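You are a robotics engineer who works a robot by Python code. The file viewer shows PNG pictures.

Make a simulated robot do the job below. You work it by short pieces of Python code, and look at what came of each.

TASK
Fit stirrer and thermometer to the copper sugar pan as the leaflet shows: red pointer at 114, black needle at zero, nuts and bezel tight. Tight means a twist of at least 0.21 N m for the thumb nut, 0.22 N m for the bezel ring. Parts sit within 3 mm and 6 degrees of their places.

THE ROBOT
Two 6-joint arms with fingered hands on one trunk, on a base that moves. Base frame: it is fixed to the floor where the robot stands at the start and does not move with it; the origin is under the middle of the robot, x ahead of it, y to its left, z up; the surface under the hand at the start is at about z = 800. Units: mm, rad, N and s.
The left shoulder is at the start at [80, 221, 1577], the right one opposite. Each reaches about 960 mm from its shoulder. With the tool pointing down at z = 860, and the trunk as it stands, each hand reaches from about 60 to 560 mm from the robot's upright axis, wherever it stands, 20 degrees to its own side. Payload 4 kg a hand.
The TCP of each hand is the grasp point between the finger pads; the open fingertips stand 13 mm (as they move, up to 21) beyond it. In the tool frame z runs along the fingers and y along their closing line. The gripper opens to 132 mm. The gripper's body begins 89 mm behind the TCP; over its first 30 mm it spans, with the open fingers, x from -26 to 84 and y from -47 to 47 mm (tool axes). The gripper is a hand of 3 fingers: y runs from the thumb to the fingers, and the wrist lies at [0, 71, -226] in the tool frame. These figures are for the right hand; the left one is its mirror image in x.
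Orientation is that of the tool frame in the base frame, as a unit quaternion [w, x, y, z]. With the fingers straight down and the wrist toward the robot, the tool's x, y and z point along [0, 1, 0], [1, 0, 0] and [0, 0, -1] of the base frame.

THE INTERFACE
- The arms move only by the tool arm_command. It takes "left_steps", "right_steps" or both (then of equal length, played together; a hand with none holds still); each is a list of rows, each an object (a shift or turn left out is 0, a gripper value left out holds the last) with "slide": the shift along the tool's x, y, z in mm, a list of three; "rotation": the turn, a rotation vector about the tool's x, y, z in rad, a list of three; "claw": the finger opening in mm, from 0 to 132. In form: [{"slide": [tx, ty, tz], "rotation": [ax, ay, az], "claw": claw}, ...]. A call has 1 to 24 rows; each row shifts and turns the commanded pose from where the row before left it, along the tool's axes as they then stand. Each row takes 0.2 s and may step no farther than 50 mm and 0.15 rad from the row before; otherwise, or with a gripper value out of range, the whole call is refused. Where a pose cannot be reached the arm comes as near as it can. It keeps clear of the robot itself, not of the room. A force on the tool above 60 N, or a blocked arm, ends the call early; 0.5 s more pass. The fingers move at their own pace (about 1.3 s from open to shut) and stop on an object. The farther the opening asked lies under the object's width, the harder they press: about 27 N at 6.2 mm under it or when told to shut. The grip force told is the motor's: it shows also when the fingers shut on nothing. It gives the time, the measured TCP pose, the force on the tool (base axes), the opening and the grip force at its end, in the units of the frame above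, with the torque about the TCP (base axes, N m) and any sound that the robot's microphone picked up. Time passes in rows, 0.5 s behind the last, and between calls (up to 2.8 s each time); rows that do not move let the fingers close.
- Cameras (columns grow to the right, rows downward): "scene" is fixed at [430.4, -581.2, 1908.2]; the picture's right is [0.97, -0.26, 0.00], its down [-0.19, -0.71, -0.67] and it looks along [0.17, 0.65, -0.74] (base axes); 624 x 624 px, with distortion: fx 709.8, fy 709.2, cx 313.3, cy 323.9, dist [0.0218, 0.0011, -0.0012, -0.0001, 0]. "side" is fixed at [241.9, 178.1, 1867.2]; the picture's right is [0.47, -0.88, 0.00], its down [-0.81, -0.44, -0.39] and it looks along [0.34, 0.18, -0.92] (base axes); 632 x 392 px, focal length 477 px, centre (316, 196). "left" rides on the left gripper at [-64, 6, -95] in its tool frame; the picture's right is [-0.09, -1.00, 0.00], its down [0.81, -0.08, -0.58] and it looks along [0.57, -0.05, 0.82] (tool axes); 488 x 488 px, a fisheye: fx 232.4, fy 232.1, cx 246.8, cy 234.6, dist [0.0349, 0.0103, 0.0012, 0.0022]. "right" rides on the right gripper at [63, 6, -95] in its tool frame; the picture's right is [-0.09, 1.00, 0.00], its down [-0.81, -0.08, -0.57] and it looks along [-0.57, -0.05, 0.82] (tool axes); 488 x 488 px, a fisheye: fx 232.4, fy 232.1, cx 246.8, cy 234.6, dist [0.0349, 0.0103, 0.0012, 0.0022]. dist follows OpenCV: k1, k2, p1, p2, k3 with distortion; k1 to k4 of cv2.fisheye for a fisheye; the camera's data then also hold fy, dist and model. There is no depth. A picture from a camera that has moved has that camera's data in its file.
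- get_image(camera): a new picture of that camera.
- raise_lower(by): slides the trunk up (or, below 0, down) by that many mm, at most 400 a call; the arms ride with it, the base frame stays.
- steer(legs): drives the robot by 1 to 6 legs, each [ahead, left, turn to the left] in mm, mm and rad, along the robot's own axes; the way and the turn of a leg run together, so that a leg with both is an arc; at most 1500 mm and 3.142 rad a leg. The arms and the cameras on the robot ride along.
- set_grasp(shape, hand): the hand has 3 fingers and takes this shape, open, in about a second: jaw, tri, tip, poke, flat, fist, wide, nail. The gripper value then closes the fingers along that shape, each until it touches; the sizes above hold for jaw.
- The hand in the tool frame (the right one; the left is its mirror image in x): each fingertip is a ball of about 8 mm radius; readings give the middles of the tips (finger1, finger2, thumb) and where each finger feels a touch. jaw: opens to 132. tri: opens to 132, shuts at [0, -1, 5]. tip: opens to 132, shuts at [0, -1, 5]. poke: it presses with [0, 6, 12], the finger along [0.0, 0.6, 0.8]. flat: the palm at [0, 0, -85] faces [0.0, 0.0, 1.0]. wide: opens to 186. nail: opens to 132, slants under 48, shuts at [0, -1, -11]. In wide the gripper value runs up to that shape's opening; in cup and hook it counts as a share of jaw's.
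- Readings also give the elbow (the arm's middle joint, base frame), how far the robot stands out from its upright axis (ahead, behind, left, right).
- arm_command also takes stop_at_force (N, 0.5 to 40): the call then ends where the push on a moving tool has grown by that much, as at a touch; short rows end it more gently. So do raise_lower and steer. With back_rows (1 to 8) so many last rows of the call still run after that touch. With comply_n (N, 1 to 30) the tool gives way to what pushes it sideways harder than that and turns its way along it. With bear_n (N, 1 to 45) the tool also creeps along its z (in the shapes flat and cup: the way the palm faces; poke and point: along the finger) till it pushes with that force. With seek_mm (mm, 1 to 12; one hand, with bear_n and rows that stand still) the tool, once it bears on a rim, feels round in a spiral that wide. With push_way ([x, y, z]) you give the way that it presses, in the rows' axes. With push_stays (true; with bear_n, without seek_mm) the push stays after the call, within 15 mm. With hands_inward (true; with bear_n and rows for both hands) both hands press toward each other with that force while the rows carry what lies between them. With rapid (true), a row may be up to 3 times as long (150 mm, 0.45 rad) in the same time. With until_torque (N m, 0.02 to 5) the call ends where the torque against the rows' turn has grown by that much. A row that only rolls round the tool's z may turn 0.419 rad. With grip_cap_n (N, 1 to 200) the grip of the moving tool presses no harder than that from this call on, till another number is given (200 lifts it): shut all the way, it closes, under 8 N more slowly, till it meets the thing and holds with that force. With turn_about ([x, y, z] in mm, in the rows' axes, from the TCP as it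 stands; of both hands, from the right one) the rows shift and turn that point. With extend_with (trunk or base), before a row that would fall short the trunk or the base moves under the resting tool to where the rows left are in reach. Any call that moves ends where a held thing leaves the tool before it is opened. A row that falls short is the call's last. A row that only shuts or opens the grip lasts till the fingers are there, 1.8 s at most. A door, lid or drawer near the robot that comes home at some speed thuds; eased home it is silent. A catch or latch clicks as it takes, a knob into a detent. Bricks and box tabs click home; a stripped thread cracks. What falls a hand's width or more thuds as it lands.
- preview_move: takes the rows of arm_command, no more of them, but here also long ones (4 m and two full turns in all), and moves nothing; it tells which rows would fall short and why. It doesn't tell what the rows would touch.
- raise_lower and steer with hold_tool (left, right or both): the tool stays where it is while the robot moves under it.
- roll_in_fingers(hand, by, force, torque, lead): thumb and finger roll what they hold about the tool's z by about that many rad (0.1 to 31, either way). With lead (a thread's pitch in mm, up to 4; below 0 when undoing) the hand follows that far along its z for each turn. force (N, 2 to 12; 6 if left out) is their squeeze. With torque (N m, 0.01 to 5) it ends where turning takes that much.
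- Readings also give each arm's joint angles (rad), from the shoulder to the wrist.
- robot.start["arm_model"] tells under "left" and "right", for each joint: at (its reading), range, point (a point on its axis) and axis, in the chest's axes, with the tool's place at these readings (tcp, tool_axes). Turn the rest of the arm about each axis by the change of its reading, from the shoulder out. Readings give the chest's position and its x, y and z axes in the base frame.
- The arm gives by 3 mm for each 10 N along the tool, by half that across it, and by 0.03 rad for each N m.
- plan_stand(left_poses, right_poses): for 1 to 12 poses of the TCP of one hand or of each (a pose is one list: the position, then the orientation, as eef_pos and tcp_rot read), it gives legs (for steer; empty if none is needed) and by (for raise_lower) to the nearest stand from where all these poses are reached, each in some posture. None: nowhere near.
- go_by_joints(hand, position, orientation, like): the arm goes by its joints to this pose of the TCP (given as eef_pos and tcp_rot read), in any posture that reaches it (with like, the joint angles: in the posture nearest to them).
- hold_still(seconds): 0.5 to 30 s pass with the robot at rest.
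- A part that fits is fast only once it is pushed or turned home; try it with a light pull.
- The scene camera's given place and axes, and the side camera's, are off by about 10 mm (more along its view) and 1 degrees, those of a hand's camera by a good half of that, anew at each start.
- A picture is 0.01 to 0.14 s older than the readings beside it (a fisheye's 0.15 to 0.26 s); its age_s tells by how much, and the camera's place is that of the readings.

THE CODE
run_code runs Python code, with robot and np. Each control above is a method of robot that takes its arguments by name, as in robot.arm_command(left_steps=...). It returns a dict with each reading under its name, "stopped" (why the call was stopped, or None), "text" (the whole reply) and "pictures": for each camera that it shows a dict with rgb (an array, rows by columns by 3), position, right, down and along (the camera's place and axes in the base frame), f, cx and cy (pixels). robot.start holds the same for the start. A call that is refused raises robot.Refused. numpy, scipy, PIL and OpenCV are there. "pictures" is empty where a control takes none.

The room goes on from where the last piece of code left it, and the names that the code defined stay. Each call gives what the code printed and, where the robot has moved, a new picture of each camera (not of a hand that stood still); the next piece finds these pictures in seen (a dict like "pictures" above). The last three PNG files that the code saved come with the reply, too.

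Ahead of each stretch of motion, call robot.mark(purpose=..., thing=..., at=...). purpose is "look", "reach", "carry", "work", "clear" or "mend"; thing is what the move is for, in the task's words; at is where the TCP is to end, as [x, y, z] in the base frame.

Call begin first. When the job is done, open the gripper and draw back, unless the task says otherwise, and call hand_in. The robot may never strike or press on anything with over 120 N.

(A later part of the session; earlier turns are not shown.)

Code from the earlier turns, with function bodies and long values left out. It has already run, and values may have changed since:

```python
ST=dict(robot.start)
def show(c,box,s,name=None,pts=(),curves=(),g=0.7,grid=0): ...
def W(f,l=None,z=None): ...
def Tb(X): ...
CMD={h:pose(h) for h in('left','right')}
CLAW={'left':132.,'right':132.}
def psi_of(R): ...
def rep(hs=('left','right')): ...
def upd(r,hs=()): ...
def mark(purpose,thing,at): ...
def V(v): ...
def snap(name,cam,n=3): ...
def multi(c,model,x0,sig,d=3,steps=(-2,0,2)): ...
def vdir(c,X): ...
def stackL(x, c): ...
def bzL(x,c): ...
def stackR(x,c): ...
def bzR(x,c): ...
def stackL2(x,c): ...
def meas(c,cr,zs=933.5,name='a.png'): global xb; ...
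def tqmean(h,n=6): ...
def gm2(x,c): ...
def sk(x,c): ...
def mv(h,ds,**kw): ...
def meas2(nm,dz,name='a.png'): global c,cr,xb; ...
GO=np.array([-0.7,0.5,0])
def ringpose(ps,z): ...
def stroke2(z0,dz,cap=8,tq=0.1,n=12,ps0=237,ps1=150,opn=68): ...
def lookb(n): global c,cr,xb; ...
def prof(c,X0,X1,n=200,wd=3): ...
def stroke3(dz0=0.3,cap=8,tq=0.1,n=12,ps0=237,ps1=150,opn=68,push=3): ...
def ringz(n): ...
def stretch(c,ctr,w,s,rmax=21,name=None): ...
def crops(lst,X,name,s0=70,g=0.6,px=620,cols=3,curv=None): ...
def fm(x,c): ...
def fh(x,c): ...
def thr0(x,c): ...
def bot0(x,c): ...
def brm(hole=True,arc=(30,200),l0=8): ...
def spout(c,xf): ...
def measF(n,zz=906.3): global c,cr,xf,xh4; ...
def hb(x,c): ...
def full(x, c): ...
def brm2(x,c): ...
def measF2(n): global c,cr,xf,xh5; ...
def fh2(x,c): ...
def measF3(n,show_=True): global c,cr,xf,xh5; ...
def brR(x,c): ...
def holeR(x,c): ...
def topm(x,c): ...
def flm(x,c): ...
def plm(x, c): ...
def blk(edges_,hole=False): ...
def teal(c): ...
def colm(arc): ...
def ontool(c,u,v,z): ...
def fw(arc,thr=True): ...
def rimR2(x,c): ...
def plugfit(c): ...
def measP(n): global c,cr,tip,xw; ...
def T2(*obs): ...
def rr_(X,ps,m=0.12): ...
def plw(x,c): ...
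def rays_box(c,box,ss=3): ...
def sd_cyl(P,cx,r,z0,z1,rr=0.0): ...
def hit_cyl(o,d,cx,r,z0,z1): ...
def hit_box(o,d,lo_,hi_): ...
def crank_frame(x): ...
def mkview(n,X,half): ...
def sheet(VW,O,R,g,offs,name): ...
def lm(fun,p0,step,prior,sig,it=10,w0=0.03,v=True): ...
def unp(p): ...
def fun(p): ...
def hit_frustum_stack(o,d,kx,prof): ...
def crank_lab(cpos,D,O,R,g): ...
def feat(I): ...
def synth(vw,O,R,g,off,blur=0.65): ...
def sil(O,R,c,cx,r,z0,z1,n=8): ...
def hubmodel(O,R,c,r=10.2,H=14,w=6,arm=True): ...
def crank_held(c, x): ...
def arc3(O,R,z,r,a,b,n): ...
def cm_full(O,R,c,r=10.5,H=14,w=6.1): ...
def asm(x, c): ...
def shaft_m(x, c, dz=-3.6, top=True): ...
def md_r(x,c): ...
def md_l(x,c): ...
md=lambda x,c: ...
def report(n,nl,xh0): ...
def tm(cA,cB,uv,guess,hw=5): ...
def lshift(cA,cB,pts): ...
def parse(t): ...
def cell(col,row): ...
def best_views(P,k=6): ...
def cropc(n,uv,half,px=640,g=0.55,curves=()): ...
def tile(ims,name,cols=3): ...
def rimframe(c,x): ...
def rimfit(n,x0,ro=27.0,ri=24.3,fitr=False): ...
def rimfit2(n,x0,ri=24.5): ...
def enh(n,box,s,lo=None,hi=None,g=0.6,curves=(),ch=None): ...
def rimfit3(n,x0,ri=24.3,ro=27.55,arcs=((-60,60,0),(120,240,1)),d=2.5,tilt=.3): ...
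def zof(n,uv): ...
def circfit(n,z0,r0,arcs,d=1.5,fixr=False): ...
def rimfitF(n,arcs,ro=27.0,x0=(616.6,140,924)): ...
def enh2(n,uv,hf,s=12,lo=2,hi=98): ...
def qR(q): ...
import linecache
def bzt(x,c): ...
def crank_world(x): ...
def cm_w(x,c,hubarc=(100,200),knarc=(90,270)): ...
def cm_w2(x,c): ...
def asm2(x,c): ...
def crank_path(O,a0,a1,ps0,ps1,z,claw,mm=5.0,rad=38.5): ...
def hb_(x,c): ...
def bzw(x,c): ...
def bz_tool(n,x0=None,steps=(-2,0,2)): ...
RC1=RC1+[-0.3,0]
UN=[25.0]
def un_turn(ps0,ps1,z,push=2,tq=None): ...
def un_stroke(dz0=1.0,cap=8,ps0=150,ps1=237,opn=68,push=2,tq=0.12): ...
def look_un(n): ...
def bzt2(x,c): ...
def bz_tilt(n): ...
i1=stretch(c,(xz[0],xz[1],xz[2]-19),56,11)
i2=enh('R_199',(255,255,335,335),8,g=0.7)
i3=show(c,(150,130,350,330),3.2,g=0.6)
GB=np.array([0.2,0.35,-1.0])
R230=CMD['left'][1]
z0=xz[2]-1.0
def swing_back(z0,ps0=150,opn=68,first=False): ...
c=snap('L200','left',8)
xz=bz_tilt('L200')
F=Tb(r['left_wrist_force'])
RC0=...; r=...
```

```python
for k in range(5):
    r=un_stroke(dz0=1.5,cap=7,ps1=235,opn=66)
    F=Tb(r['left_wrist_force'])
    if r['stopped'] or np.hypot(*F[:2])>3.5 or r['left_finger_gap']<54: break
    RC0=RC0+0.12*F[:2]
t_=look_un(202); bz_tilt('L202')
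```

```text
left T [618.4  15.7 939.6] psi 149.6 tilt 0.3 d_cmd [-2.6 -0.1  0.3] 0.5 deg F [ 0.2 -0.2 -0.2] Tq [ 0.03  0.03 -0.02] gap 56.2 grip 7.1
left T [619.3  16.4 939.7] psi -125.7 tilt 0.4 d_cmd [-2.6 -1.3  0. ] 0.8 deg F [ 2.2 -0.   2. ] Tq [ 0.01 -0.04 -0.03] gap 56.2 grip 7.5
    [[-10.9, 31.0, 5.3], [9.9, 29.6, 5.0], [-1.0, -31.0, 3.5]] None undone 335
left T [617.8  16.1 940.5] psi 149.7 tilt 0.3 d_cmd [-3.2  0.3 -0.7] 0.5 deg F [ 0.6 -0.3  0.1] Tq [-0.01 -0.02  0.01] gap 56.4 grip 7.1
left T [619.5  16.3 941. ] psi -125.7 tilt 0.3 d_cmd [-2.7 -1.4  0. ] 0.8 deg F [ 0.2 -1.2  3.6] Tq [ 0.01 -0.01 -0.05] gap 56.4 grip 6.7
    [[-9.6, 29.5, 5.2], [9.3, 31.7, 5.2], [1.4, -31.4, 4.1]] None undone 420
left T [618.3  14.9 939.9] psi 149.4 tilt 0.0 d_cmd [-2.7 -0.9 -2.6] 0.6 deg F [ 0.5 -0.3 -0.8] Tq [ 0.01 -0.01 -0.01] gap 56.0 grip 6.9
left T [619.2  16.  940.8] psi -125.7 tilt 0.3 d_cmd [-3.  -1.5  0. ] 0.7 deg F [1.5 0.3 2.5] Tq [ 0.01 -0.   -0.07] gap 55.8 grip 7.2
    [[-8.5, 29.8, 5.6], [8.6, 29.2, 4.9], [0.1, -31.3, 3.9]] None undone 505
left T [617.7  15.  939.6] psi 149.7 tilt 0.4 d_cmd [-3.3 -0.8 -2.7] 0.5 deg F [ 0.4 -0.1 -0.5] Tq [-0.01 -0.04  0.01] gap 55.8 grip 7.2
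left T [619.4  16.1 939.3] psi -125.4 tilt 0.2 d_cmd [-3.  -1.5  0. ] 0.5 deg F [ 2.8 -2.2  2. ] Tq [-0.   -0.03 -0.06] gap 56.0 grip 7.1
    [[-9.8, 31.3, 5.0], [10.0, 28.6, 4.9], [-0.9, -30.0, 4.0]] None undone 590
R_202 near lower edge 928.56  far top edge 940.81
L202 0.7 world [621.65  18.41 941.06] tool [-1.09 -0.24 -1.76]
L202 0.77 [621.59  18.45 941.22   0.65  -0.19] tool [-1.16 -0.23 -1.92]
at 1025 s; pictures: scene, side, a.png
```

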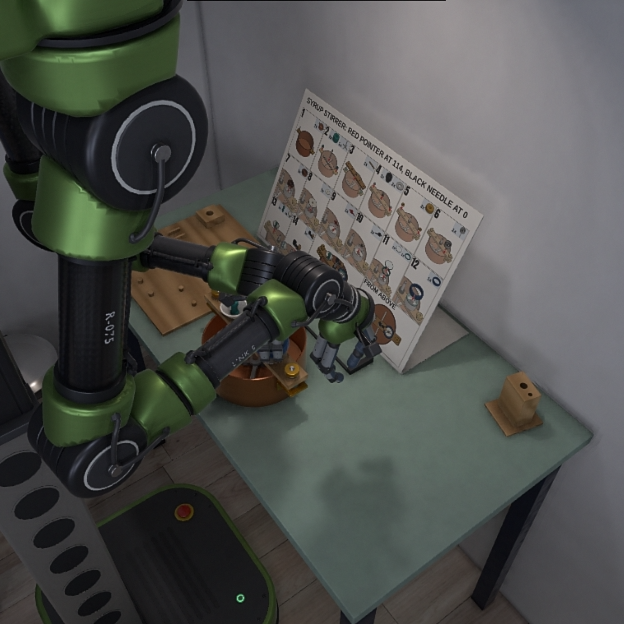

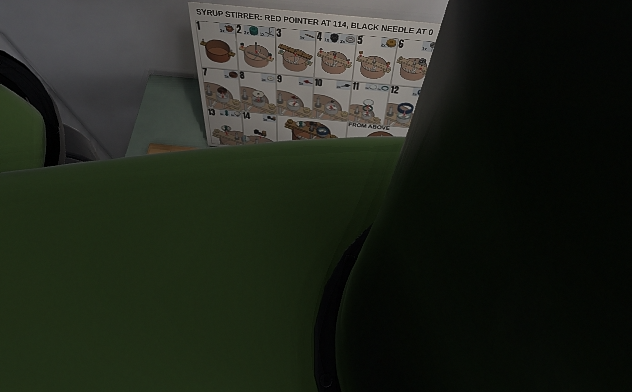

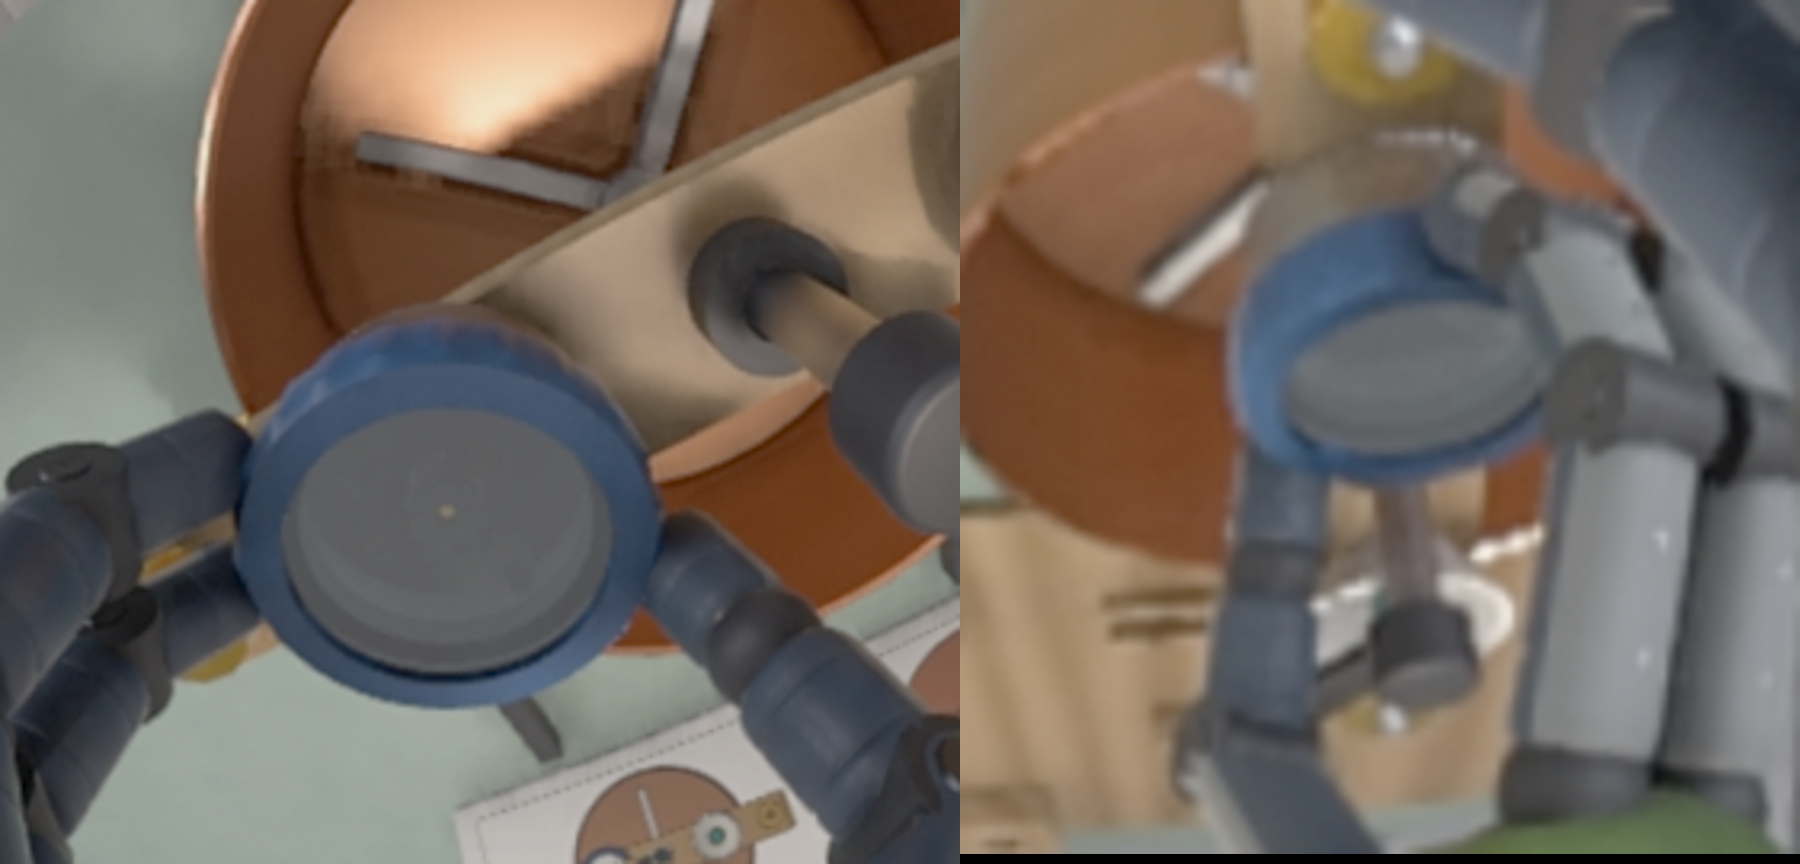

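```python
RC0=np.array([621.1,17.8])
for k in range(4):
    r=un_stroke(dz0=1.7,cap=6,ps1=235,opn=66)
    F=Tb(r['left_wrist_force'])
    if r['stopped'] or np.hypot(*F[:2])>4 or r['left_finger_gap']<54: break
t_=look_un(203); bz_tilt('L203')
```

```text
left T [618.5  14.1 939.2] psi 149.5 tilt 0.3 d_cmd [-2.5 -1.7 -1.8] 0.6 deg F [-0.1  0.9  0.4] Tq [ 0.03  0.01 -0.03] gap 56.8 grip 5.9
left T [620.6  16.8 940.6] psi -125.7 tilt 0.3 d_cmd [-1.4 -1.   0. ] 0.7 deg F [ 1.5 -0.7  2.4] Tq [ 0.02 -0.04 -0.02] gap 56.8 grip 5.8
    [[-9.9, 31.0, 4.7], [9.9, 30.0, 5.0], [-1.5, -29.6, 3.9]] None undone 675
left T [619.1  14.7 940.2] psi 149.5 tilt 0.2 d_cmd [-1.9 -1.1 -2.1] 0.5 deg F [ 1.   1.2 -0.6] Tq [-0.01 -0.02  0.01] gap 56.4 grip 5.9
left T [619.1  16.8 941.2] psi -125.7 tilt 0.3 d_cmd [-2.9 -1.   0. ] 0.7 deg F [ 0.6 -0.7  1.8] Tq [-0.   -0.01 -0.06] gap 56.4 grip 6.3
    [[-10.7, 29.4, 5.4], [8.3, 30.9, 5.5], [0.9, -30.1, 3.8]] None undone 760
left T [618.9  13.1 940.3] psi 149.7 tilt 0.5 d_cmd [-2.1 -2.7 -2.6] 0.6 deg F [-0.8  0.4 -0.3] Tq [0.03 0.02 0.  ] gap 56.4 grip 6.0
left T [620.1  15.3 941.5] psi -125.8 tilt 0.4 d_cmd [-1.9 -2.5  0. ] 0.9 deg F [ 1.3 -1.   2.1] Tq [ 0.05 -0.   -0.04] gap 56.8 grip 6.3
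    [[-8.8, 31.5, 4.4], [9.0, 29.6, 5.8], [-0.4, -30.5, 3.7]] None undone 845
left T [619.1  15.  941.3] psi 149.6 tilt 0.3 d_cmd [-1.9 -0.8 -1.9] 0.5 deg F [-0.7 -0.7  0.4] Tq [-0.01 -0.01  0.03] gap 56.8 grip 6.0
left T [620.   16.3 940.5] psi -125.4 tilt 0.2 d_cmd [-2.  -1.4  0. ] 0.5 deg F [ 0.2 -0.7  2.6] Tq [ 0.04 -0.01 -0.07] gap 56.5 grip 6.0
    [[-10.6, 31.3, 5.4], [10.3, 30.2, 4.5], [-1.0, -29.6, 4.1]] None undone 930
R_203 near lower edge 929.46  far top edge 941.77
L203 0.71 world [621.47  17.96 942.22] tool [-0.5   0.13 -1.72]
L203 0.72 [621.31  18.08 942.6    0.46   0.26] tool [-0.7   0.13 -2.1 ]
at 1051 s; pictures: scene, side, a.png
```

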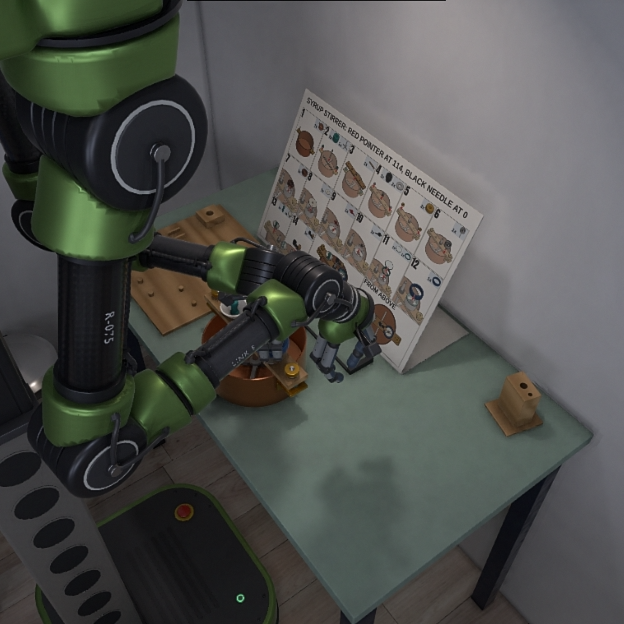

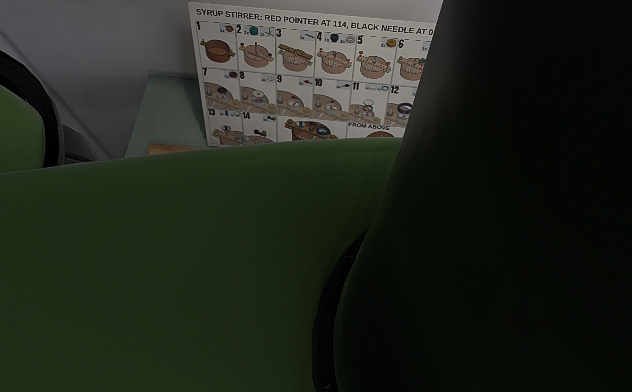

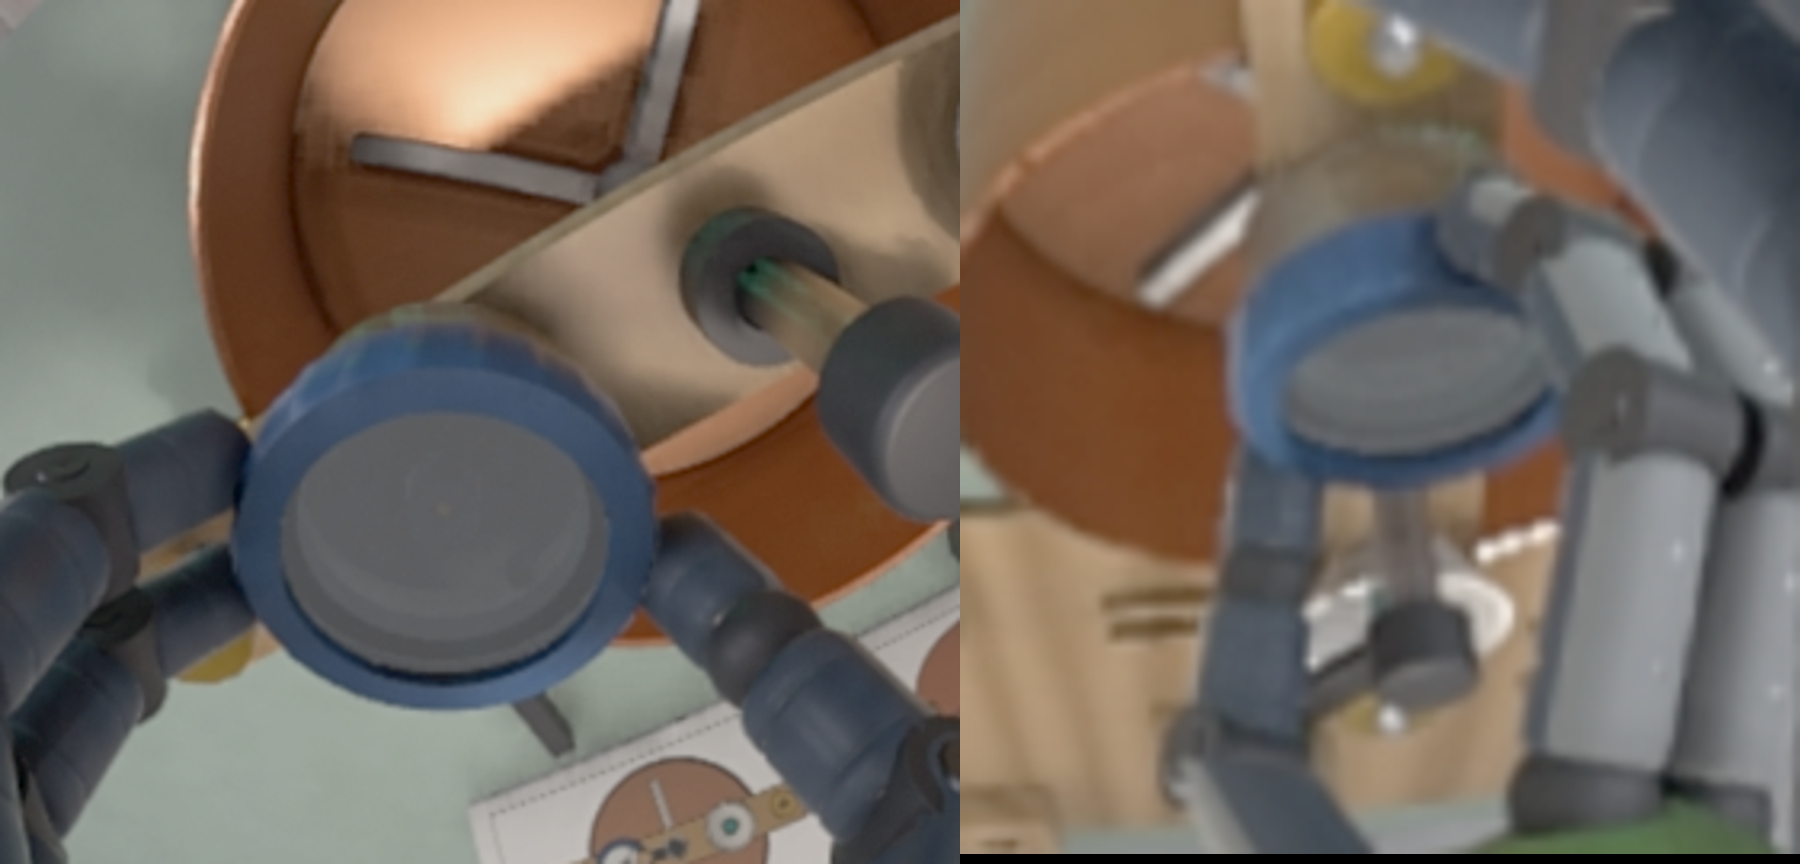

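```python
import inspect
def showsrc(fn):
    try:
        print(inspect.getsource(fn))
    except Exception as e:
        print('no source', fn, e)
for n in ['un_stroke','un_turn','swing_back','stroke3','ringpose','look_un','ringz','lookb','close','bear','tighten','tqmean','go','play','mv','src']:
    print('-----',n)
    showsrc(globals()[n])
print(UN, RC0, RC1)
```

```text
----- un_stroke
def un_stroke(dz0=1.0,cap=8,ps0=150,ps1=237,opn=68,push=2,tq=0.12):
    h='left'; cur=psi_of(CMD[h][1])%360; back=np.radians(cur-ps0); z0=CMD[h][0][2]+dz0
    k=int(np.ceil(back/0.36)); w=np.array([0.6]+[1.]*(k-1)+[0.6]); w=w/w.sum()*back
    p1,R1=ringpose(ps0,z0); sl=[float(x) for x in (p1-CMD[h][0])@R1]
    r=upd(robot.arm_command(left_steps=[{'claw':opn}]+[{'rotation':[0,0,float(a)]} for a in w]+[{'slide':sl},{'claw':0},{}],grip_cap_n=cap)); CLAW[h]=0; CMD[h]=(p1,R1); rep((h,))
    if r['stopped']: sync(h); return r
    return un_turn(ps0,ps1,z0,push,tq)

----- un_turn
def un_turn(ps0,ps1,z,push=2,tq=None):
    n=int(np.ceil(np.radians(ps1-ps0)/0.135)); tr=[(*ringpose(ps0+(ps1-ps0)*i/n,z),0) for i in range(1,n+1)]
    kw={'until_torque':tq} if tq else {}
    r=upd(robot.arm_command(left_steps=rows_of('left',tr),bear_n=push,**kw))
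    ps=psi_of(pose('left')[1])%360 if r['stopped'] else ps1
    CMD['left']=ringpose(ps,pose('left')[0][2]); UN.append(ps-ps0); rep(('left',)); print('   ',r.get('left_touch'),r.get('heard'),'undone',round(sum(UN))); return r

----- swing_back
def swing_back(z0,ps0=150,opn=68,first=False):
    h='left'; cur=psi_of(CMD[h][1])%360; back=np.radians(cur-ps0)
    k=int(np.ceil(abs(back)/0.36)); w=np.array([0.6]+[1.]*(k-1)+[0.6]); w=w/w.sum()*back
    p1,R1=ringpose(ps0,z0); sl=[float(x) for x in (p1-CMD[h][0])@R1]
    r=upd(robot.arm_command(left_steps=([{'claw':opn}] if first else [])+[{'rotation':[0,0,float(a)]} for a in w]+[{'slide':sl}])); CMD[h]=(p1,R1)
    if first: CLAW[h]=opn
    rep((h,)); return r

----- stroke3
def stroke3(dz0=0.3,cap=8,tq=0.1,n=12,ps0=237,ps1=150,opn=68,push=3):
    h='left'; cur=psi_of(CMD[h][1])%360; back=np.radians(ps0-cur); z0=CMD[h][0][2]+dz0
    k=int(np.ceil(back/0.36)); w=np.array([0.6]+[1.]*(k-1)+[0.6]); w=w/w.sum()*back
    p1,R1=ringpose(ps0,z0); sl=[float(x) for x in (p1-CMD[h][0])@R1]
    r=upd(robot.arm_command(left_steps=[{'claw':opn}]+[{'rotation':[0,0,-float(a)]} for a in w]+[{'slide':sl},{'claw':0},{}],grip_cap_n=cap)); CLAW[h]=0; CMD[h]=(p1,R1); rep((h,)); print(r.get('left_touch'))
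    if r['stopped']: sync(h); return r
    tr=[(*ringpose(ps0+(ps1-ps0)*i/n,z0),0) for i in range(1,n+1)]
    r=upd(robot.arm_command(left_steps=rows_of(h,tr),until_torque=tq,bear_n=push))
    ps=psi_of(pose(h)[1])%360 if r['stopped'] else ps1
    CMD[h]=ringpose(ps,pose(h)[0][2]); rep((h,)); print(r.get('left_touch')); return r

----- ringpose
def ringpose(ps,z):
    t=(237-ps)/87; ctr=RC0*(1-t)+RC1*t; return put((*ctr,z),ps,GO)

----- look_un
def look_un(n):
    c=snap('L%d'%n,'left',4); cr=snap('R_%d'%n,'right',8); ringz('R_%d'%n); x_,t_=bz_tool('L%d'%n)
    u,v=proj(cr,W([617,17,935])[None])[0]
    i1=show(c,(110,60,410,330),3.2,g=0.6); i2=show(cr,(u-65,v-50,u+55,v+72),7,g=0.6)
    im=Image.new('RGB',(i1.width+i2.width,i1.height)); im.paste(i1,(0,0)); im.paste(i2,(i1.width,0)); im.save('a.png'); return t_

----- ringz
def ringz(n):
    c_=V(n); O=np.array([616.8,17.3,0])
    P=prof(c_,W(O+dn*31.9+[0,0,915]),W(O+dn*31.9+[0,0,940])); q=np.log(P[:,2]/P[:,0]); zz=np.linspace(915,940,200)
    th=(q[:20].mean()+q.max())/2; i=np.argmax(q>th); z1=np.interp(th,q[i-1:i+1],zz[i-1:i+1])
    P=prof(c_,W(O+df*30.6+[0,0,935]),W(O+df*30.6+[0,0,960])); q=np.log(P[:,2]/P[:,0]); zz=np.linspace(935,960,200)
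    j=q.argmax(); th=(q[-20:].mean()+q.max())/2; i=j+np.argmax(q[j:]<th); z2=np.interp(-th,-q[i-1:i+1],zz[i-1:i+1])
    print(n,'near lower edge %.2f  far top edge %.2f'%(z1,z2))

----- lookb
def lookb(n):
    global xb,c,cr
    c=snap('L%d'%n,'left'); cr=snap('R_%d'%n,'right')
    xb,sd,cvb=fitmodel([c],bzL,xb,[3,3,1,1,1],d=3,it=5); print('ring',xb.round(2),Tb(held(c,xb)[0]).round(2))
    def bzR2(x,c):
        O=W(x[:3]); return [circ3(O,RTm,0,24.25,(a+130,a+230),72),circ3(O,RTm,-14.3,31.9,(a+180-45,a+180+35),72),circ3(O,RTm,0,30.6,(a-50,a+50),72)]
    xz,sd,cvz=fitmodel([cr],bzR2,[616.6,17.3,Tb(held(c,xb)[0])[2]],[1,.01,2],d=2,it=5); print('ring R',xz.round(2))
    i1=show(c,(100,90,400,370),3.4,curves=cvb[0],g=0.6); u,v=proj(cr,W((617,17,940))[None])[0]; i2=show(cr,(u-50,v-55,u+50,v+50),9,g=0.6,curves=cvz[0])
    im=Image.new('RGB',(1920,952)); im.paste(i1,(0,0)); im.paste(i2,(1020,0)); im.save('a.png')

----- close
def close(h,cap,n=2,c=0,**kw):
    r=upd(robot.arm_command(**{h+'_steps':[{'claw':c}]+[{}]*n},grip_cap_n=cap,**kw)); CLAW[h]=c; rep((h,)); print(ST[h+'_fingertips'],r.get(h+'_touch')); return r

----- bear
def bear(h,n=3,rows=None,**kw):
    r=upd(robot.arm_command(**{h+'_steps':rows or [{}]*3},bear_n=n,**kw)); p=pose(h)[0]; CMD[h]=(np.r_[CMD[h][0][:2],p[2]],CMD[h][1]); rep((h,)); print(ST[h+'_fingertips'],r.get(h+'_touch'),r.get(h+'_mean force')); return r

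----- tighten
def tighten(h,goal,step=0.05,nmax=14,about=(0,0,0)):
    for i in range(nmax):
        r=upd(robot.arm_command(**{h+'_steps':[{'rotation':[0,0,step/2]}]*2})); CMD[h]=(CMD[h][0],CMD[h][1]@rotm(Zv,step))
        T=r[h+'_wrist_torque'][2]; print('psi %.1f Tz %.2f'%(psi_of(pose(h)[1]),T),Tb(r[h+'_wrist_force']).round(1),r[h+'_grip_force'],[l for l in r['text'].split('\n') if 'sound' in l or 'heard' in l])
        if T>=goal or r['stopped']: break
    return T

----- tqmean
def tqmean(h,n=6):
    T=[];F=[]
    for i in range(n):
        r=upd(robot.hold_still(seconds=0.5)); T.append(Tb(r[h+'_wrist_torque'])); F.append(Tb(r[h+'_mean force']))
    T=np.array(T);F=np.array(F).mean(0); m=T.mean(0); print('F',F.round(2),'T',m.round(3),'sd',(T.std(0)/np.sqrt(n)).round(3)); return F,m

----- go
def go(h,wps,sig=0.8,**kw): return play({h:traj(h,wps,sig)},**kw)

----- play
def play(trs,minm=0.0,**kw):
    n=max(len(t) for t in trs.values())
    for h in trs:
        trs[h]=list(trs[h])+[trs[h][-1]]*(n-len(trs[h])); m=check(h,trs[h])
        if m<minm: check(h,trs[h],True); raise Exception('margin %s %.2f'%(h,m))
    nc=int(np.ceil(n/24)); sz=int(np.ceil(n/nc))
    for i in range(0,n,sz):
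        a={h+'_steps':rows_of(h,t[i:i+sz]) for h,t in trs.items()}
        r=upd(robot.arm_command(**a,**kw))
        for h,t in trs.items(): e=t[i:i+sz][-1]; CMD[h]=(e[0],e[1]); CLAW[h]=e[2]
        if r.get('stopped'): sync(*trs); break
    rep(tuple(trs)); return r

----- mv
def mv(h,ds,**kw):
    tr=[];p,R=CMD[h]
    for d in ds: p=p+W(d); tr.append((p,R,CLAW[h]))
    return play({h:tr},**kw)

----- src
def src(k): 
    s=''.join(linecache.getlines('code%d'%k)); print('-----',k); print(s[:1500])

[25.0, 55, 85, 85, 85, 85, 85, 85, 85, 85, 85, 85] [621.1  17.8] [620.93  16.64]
at 1051 s; pictures: none, as the robot has not moved
```

```python
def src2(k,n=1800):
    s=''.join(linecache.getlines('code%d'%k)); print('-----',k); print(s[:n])
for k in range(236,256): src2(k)
look_un(204)
```

```text
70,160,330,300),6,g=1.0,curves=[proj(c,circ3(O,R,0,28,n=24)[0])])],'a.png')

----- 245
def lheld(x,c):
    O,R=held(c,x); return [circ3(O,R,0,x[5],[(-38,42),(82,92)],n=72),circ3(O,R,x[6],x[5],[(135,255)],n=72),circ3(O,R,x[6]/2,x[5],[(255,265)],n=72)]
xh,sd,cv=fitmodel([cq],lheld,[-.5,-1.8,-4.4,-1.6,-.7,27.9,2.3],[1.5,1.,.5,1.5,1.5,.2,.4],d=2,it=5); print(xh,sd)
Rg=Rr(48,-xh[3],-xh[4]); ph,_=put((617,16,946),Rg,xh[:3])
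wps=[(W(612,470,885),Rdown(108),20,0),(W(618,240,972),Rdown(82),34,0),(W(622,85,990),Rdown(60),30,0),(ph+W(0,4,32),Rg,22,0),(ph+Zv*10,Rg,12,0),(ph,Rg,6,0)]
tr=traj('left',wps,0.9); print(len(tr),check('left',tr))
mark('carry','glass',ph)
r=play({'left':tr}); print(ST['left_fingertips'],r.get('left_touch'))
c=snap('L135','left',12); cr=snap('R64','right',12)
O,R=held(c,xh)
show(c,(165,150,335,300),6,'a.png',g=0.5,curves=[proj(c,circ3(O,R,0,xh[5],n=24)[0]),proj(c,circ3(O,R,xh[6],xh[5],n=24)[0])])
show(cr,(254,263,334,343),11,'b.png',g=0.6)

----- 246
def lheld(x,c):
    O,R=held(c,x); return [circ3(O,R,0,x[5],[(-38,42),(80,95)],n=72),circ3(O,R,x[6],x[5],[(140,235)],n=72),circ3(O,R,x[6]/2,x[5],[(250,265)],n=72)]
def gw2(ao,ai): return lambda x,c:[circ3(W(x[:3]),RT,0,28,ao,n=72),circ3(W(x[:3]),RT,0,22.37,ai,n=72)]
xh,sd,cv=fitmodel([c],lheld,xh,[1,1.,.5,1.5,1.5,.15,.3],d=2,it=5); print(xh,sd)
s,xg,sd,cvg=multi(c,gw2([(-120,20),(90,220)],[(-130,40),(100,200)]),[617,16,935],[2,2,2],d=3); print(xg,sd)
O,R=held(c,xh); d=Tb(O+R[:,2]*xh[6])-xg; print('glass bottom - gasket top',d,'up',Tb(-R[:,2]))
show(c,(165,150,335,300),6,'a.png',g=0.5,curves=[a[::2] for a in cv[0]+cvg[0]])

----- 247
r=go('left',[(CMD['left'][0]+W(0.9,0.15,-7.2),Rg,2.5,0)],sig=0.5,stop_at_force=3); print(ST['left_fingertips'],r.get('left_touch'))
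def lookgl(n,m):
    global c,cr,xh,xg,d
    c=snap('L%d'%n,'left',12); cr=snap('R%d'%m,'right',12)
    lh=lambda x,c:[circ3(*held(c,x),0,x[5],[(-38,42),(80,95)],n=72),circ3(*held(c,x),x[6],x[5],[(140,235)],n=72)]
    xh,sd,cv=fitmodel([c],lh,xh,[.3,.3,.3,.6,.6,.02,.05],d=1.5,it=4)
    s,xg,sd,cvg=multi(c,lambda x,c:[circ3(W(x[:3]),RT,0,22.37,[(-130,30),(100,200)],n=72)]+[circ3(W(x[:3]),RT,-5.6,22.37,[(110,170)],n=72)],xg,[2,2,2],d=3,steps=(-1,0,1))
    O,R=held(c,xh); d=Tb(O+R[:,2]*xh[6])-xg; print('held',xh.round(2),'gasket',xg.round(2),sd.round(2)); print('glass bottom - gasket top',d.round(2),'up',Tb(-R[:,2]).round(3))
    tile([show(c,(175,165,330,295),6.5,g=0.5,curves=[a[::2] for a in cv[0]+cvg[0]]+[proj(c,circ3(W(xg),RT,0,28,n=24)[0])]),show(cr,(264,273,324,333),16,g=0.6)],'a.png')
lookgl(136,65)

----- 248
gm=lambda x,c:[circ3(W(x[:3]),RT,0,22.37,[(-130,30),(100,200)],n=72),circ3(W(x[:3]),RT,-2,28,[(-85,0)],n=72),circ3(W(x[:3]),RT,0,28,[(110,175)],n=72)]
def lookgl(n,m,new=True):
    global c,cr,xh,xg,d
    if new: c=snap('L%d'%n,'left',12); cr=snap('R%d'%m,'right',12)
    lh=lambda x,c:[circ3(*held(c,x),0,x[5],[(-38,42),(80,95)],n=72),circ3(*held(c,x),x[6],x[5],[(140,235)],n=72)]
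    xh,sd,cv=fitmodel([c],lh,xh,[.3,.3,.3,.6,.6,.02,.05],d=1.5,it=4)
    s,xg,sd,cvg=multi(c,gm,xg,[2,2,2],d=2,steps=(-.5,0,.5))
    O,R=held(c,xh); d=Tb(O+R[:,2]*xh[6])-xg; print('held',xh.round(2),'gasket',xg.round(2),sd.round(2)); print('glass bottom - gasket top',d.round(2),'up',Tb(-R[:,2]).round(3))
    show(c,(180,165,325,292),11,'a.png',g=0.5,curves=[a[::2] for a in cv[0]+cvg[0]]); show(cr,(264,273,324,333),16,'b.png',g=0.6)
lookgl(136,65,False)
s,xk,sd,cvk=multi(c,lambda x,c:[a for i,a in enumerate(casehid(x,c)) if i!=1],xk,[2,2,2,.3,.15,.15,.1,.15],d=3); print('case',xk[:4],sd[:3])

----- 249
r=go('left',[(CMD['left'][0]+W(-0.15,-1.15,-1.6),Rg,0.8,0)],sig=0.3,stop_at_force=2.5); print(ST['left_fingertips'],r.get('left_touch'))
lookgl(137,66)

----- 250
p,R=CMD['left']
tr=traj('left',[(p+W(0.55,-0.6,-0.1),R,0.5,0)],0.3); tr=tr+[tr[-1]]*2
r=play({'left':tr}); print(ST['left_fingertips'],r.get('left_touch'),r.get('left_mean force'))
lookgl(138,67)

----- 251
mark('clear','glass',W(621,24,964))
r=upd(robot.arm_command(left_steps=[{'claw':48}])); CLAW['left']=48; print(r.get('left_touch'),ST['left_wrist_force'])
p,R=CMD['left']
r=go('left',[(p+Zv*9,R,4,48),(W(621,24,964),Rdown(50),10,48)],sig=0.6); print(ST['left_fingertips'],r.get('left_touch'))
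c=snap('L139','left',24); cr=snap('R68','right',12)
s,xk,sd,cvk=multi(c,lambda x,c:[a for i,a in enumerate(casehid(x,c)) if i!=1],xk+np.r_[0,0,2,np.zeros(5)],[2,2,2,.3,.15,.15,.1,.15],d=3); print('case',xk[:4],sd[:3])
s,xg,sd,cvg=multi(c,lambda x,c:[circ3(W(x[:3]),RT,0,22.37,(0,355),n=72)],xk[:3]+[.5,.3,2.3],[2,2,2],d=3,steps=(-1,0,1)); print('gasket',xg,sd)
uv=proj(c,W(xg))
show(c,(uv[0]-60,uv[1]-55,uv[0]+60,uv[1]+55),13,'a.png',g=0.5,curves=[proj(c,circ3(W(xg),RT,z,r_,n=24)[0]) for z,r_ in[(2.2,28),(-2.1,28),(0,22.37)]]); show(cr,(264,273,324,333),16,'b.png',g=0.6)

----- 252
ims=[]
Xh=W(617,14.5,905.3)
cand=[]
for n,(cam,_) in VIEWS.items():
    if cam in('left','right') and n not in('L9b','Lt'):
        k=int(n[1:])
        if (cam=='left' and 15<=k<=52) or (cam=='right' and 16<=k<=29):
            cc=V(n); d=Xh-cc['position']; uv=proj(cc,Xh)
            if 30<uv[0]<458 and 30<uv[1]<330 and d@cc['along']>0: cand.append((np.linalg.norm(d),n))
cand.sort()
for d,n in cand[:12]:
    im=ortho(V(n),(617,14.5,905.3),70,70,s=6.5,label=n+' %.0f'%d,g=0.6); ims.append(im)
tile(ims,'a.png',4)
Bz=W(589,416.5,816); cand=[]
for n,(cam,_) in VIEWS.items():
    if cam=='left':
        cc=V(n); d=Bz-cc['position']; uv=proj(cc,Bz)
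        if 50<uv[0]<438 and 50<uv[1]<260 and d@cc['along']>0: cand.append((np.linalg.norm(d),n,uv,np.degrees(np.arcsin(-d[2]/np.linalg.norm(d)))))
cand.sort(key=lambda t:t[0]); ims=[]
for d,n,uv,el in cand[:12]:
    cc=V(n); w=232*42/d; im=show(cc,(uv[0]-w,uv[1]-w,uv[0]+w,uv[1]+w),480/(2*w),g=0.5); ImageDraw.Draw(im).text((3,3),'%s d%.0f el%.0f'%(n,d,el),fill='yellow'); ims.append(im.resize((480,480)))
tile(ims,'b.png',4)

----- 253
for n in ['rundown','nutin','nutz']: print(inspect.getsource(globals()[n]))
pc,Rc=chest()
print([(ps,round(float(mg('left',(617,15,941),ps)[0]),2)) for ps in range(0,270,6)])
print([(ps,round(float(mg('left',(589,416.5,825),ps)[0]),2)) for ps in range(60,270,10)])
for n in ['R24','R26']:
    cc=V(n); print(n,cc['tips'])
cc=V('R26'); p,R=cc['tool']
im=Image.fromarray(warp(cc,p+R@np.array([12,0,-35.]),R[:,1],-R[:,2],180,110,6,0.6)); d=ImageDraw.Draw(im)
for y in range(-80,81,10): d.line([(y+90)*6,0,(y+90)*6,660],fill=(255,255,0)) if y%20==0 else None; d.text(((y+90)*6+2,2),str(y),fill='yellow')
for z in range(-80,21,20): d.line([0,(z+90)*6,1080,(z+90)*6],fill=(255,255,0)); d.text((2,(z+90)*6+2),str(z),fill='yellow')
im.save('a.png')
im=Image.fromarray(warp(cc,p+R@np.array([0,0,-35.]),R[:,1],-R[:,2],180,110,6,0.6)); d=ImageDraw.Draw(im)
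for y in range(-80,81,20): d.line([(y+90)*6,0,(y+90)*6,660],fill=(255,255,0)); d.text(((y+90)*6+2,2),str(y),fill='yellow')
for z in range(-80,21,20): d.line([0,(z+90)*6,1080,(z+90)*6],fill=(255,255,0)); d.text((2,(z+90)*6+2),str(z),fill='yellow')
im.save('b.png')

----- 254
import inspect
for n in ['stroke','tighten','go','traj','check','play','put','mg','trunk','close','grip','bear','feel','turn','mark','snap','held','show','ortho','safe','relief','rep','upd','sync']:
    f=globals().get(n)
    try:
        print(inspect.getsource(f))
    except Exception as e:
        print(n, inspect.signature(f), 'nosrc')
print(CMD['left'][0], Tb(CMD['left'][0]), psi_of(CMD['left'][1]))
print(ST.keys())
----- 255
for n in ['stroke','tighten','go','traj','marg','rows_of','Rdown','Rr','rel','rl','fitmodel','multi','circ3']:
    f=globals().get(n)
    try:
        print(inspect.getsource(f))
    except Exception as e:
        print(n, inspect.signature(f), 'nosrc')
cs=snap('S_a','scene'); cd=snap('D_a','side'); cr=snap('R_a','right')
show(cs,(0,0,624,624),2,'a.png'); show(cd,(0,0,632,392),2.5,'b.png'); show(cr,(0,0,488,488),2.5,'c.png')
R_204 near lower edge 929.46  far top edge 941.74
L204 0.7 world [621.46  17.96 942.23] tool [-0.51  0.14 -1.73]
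at 1051 s; pictures: a.png
```

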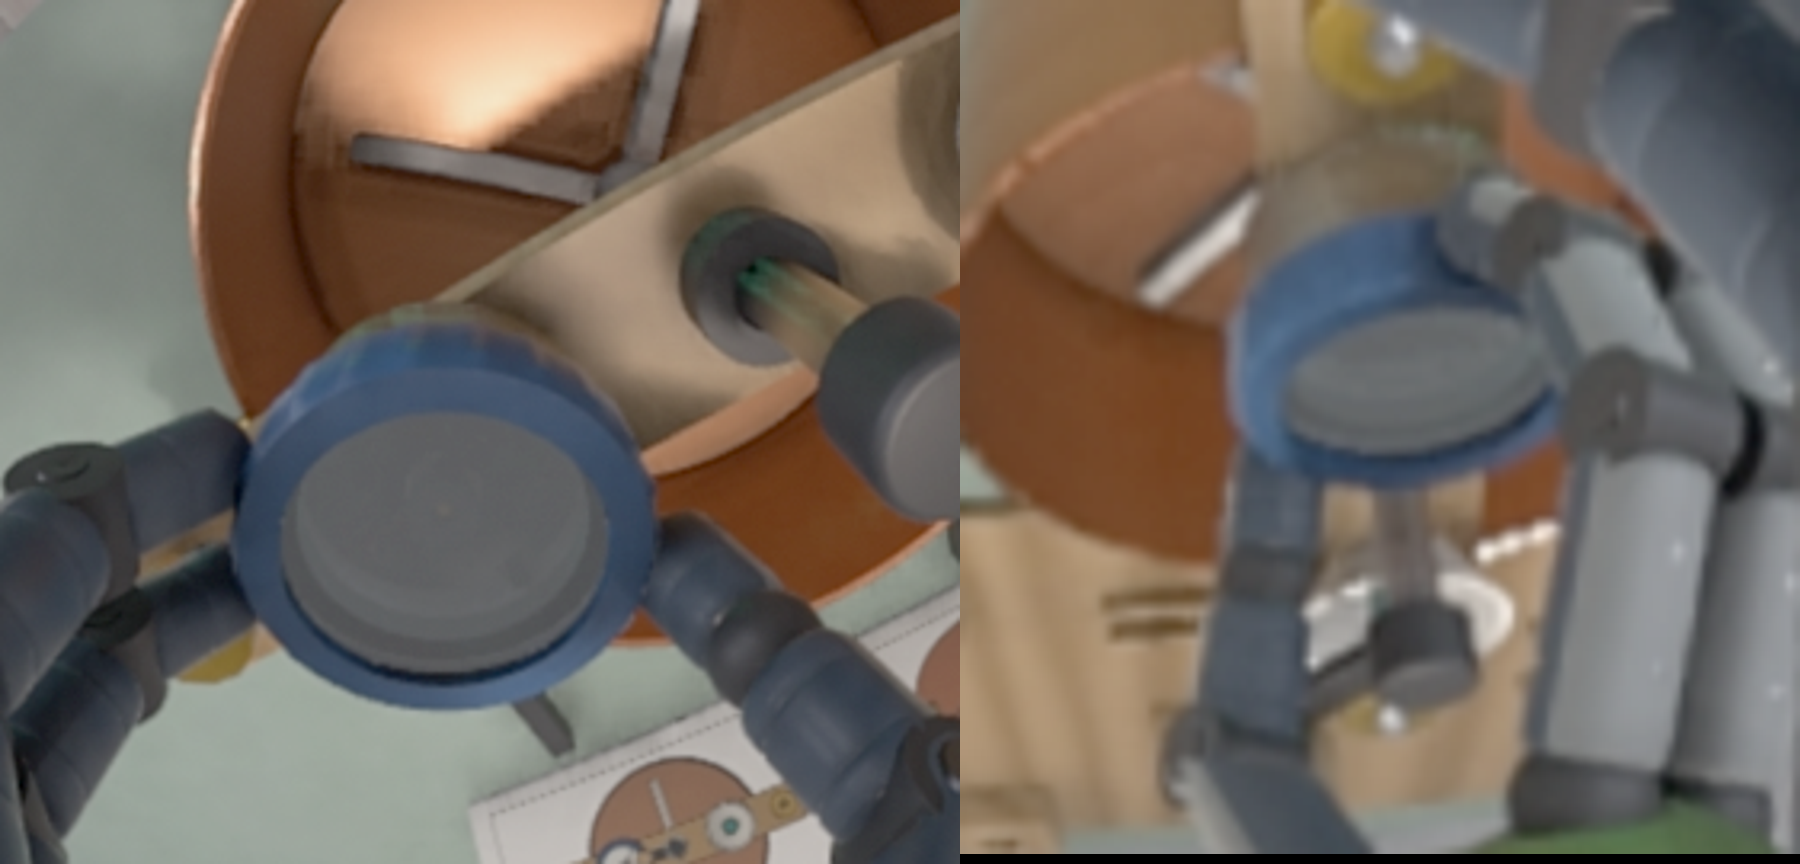

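```python
mark('mend','bezel ring',W(620,16.3,941))
r=un_stroke(dz0=1.7,cap=6,ps1=235,opn=66); print(r['text'].split('\n')[0])
cr=snap('R_205','right',8); ringz('R_205')
F=Tb(r['left_wrist_force'])
if not r['stopped'] and np.hypot(*F[:2])<4:
    r=un_stroke(dz0=1.7,cap=6,ps1=235,opn=66); print(r['text'].split('\n')[0])
look_un(206)
```

```text
left T [618.2  16.  940.9] psi 149.6 tilt 0.1 d_cmd [-2.8  0.2 -1.3] 0.4 deg F [-0.  -0.3  0.1] Tq [ 0.02  0.01 -0.03] gap 56.5 grip 5.5
left T [617.8  16.  941.3] psi -125.7 tilt 0.2 d_cmd [-4.2 -1.7  0. ] 0.7 deg F [-0.5 -1.3  2.7] Tq [ 0.02  0.02 -0.04] gap 56.6 grip 6.0
    [[-9.6, 31.3, 4.9], [10.2, 29.5, 5.2], [0.1, -30.1, 4.1]] None undone 1015
clock: 1057.0
R_205 near lower edge 930.00  far top edge 942.04
left T [618.9  15.5 943.7] psi 149.7 tilt 0.3 d_cmd [-2.1 -0.3  0.7] 0.4 deg F [-0.4  0.4  0.6] Tq [-0.02  0.01  0.  ] gap 56.6 grip 6.0
left T [619.5  16.3 941. ] psi -125.6 tilt 0.5 d_cmd [-2.4 -1.5  0. ] 0.7 deg F [ 0.9 -2.1  1.9] Tq [ 0.01 -0.01 -0.05] gap 56.2 grip 5.8
    [[-9.3, 31.6, 5.2], [9.2, 30.5, 5.1], [0.5, -30.8, 4.2]] None undone 1100
clock: 1063.5
R_206 near lower edge 930.66  far top edge 942.44
L206 0.66 world [621.83  17.59 943.04] tool [ 0.01  0.23 -2.04]
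at 1063 s; pictures: scene, side, a.png
```

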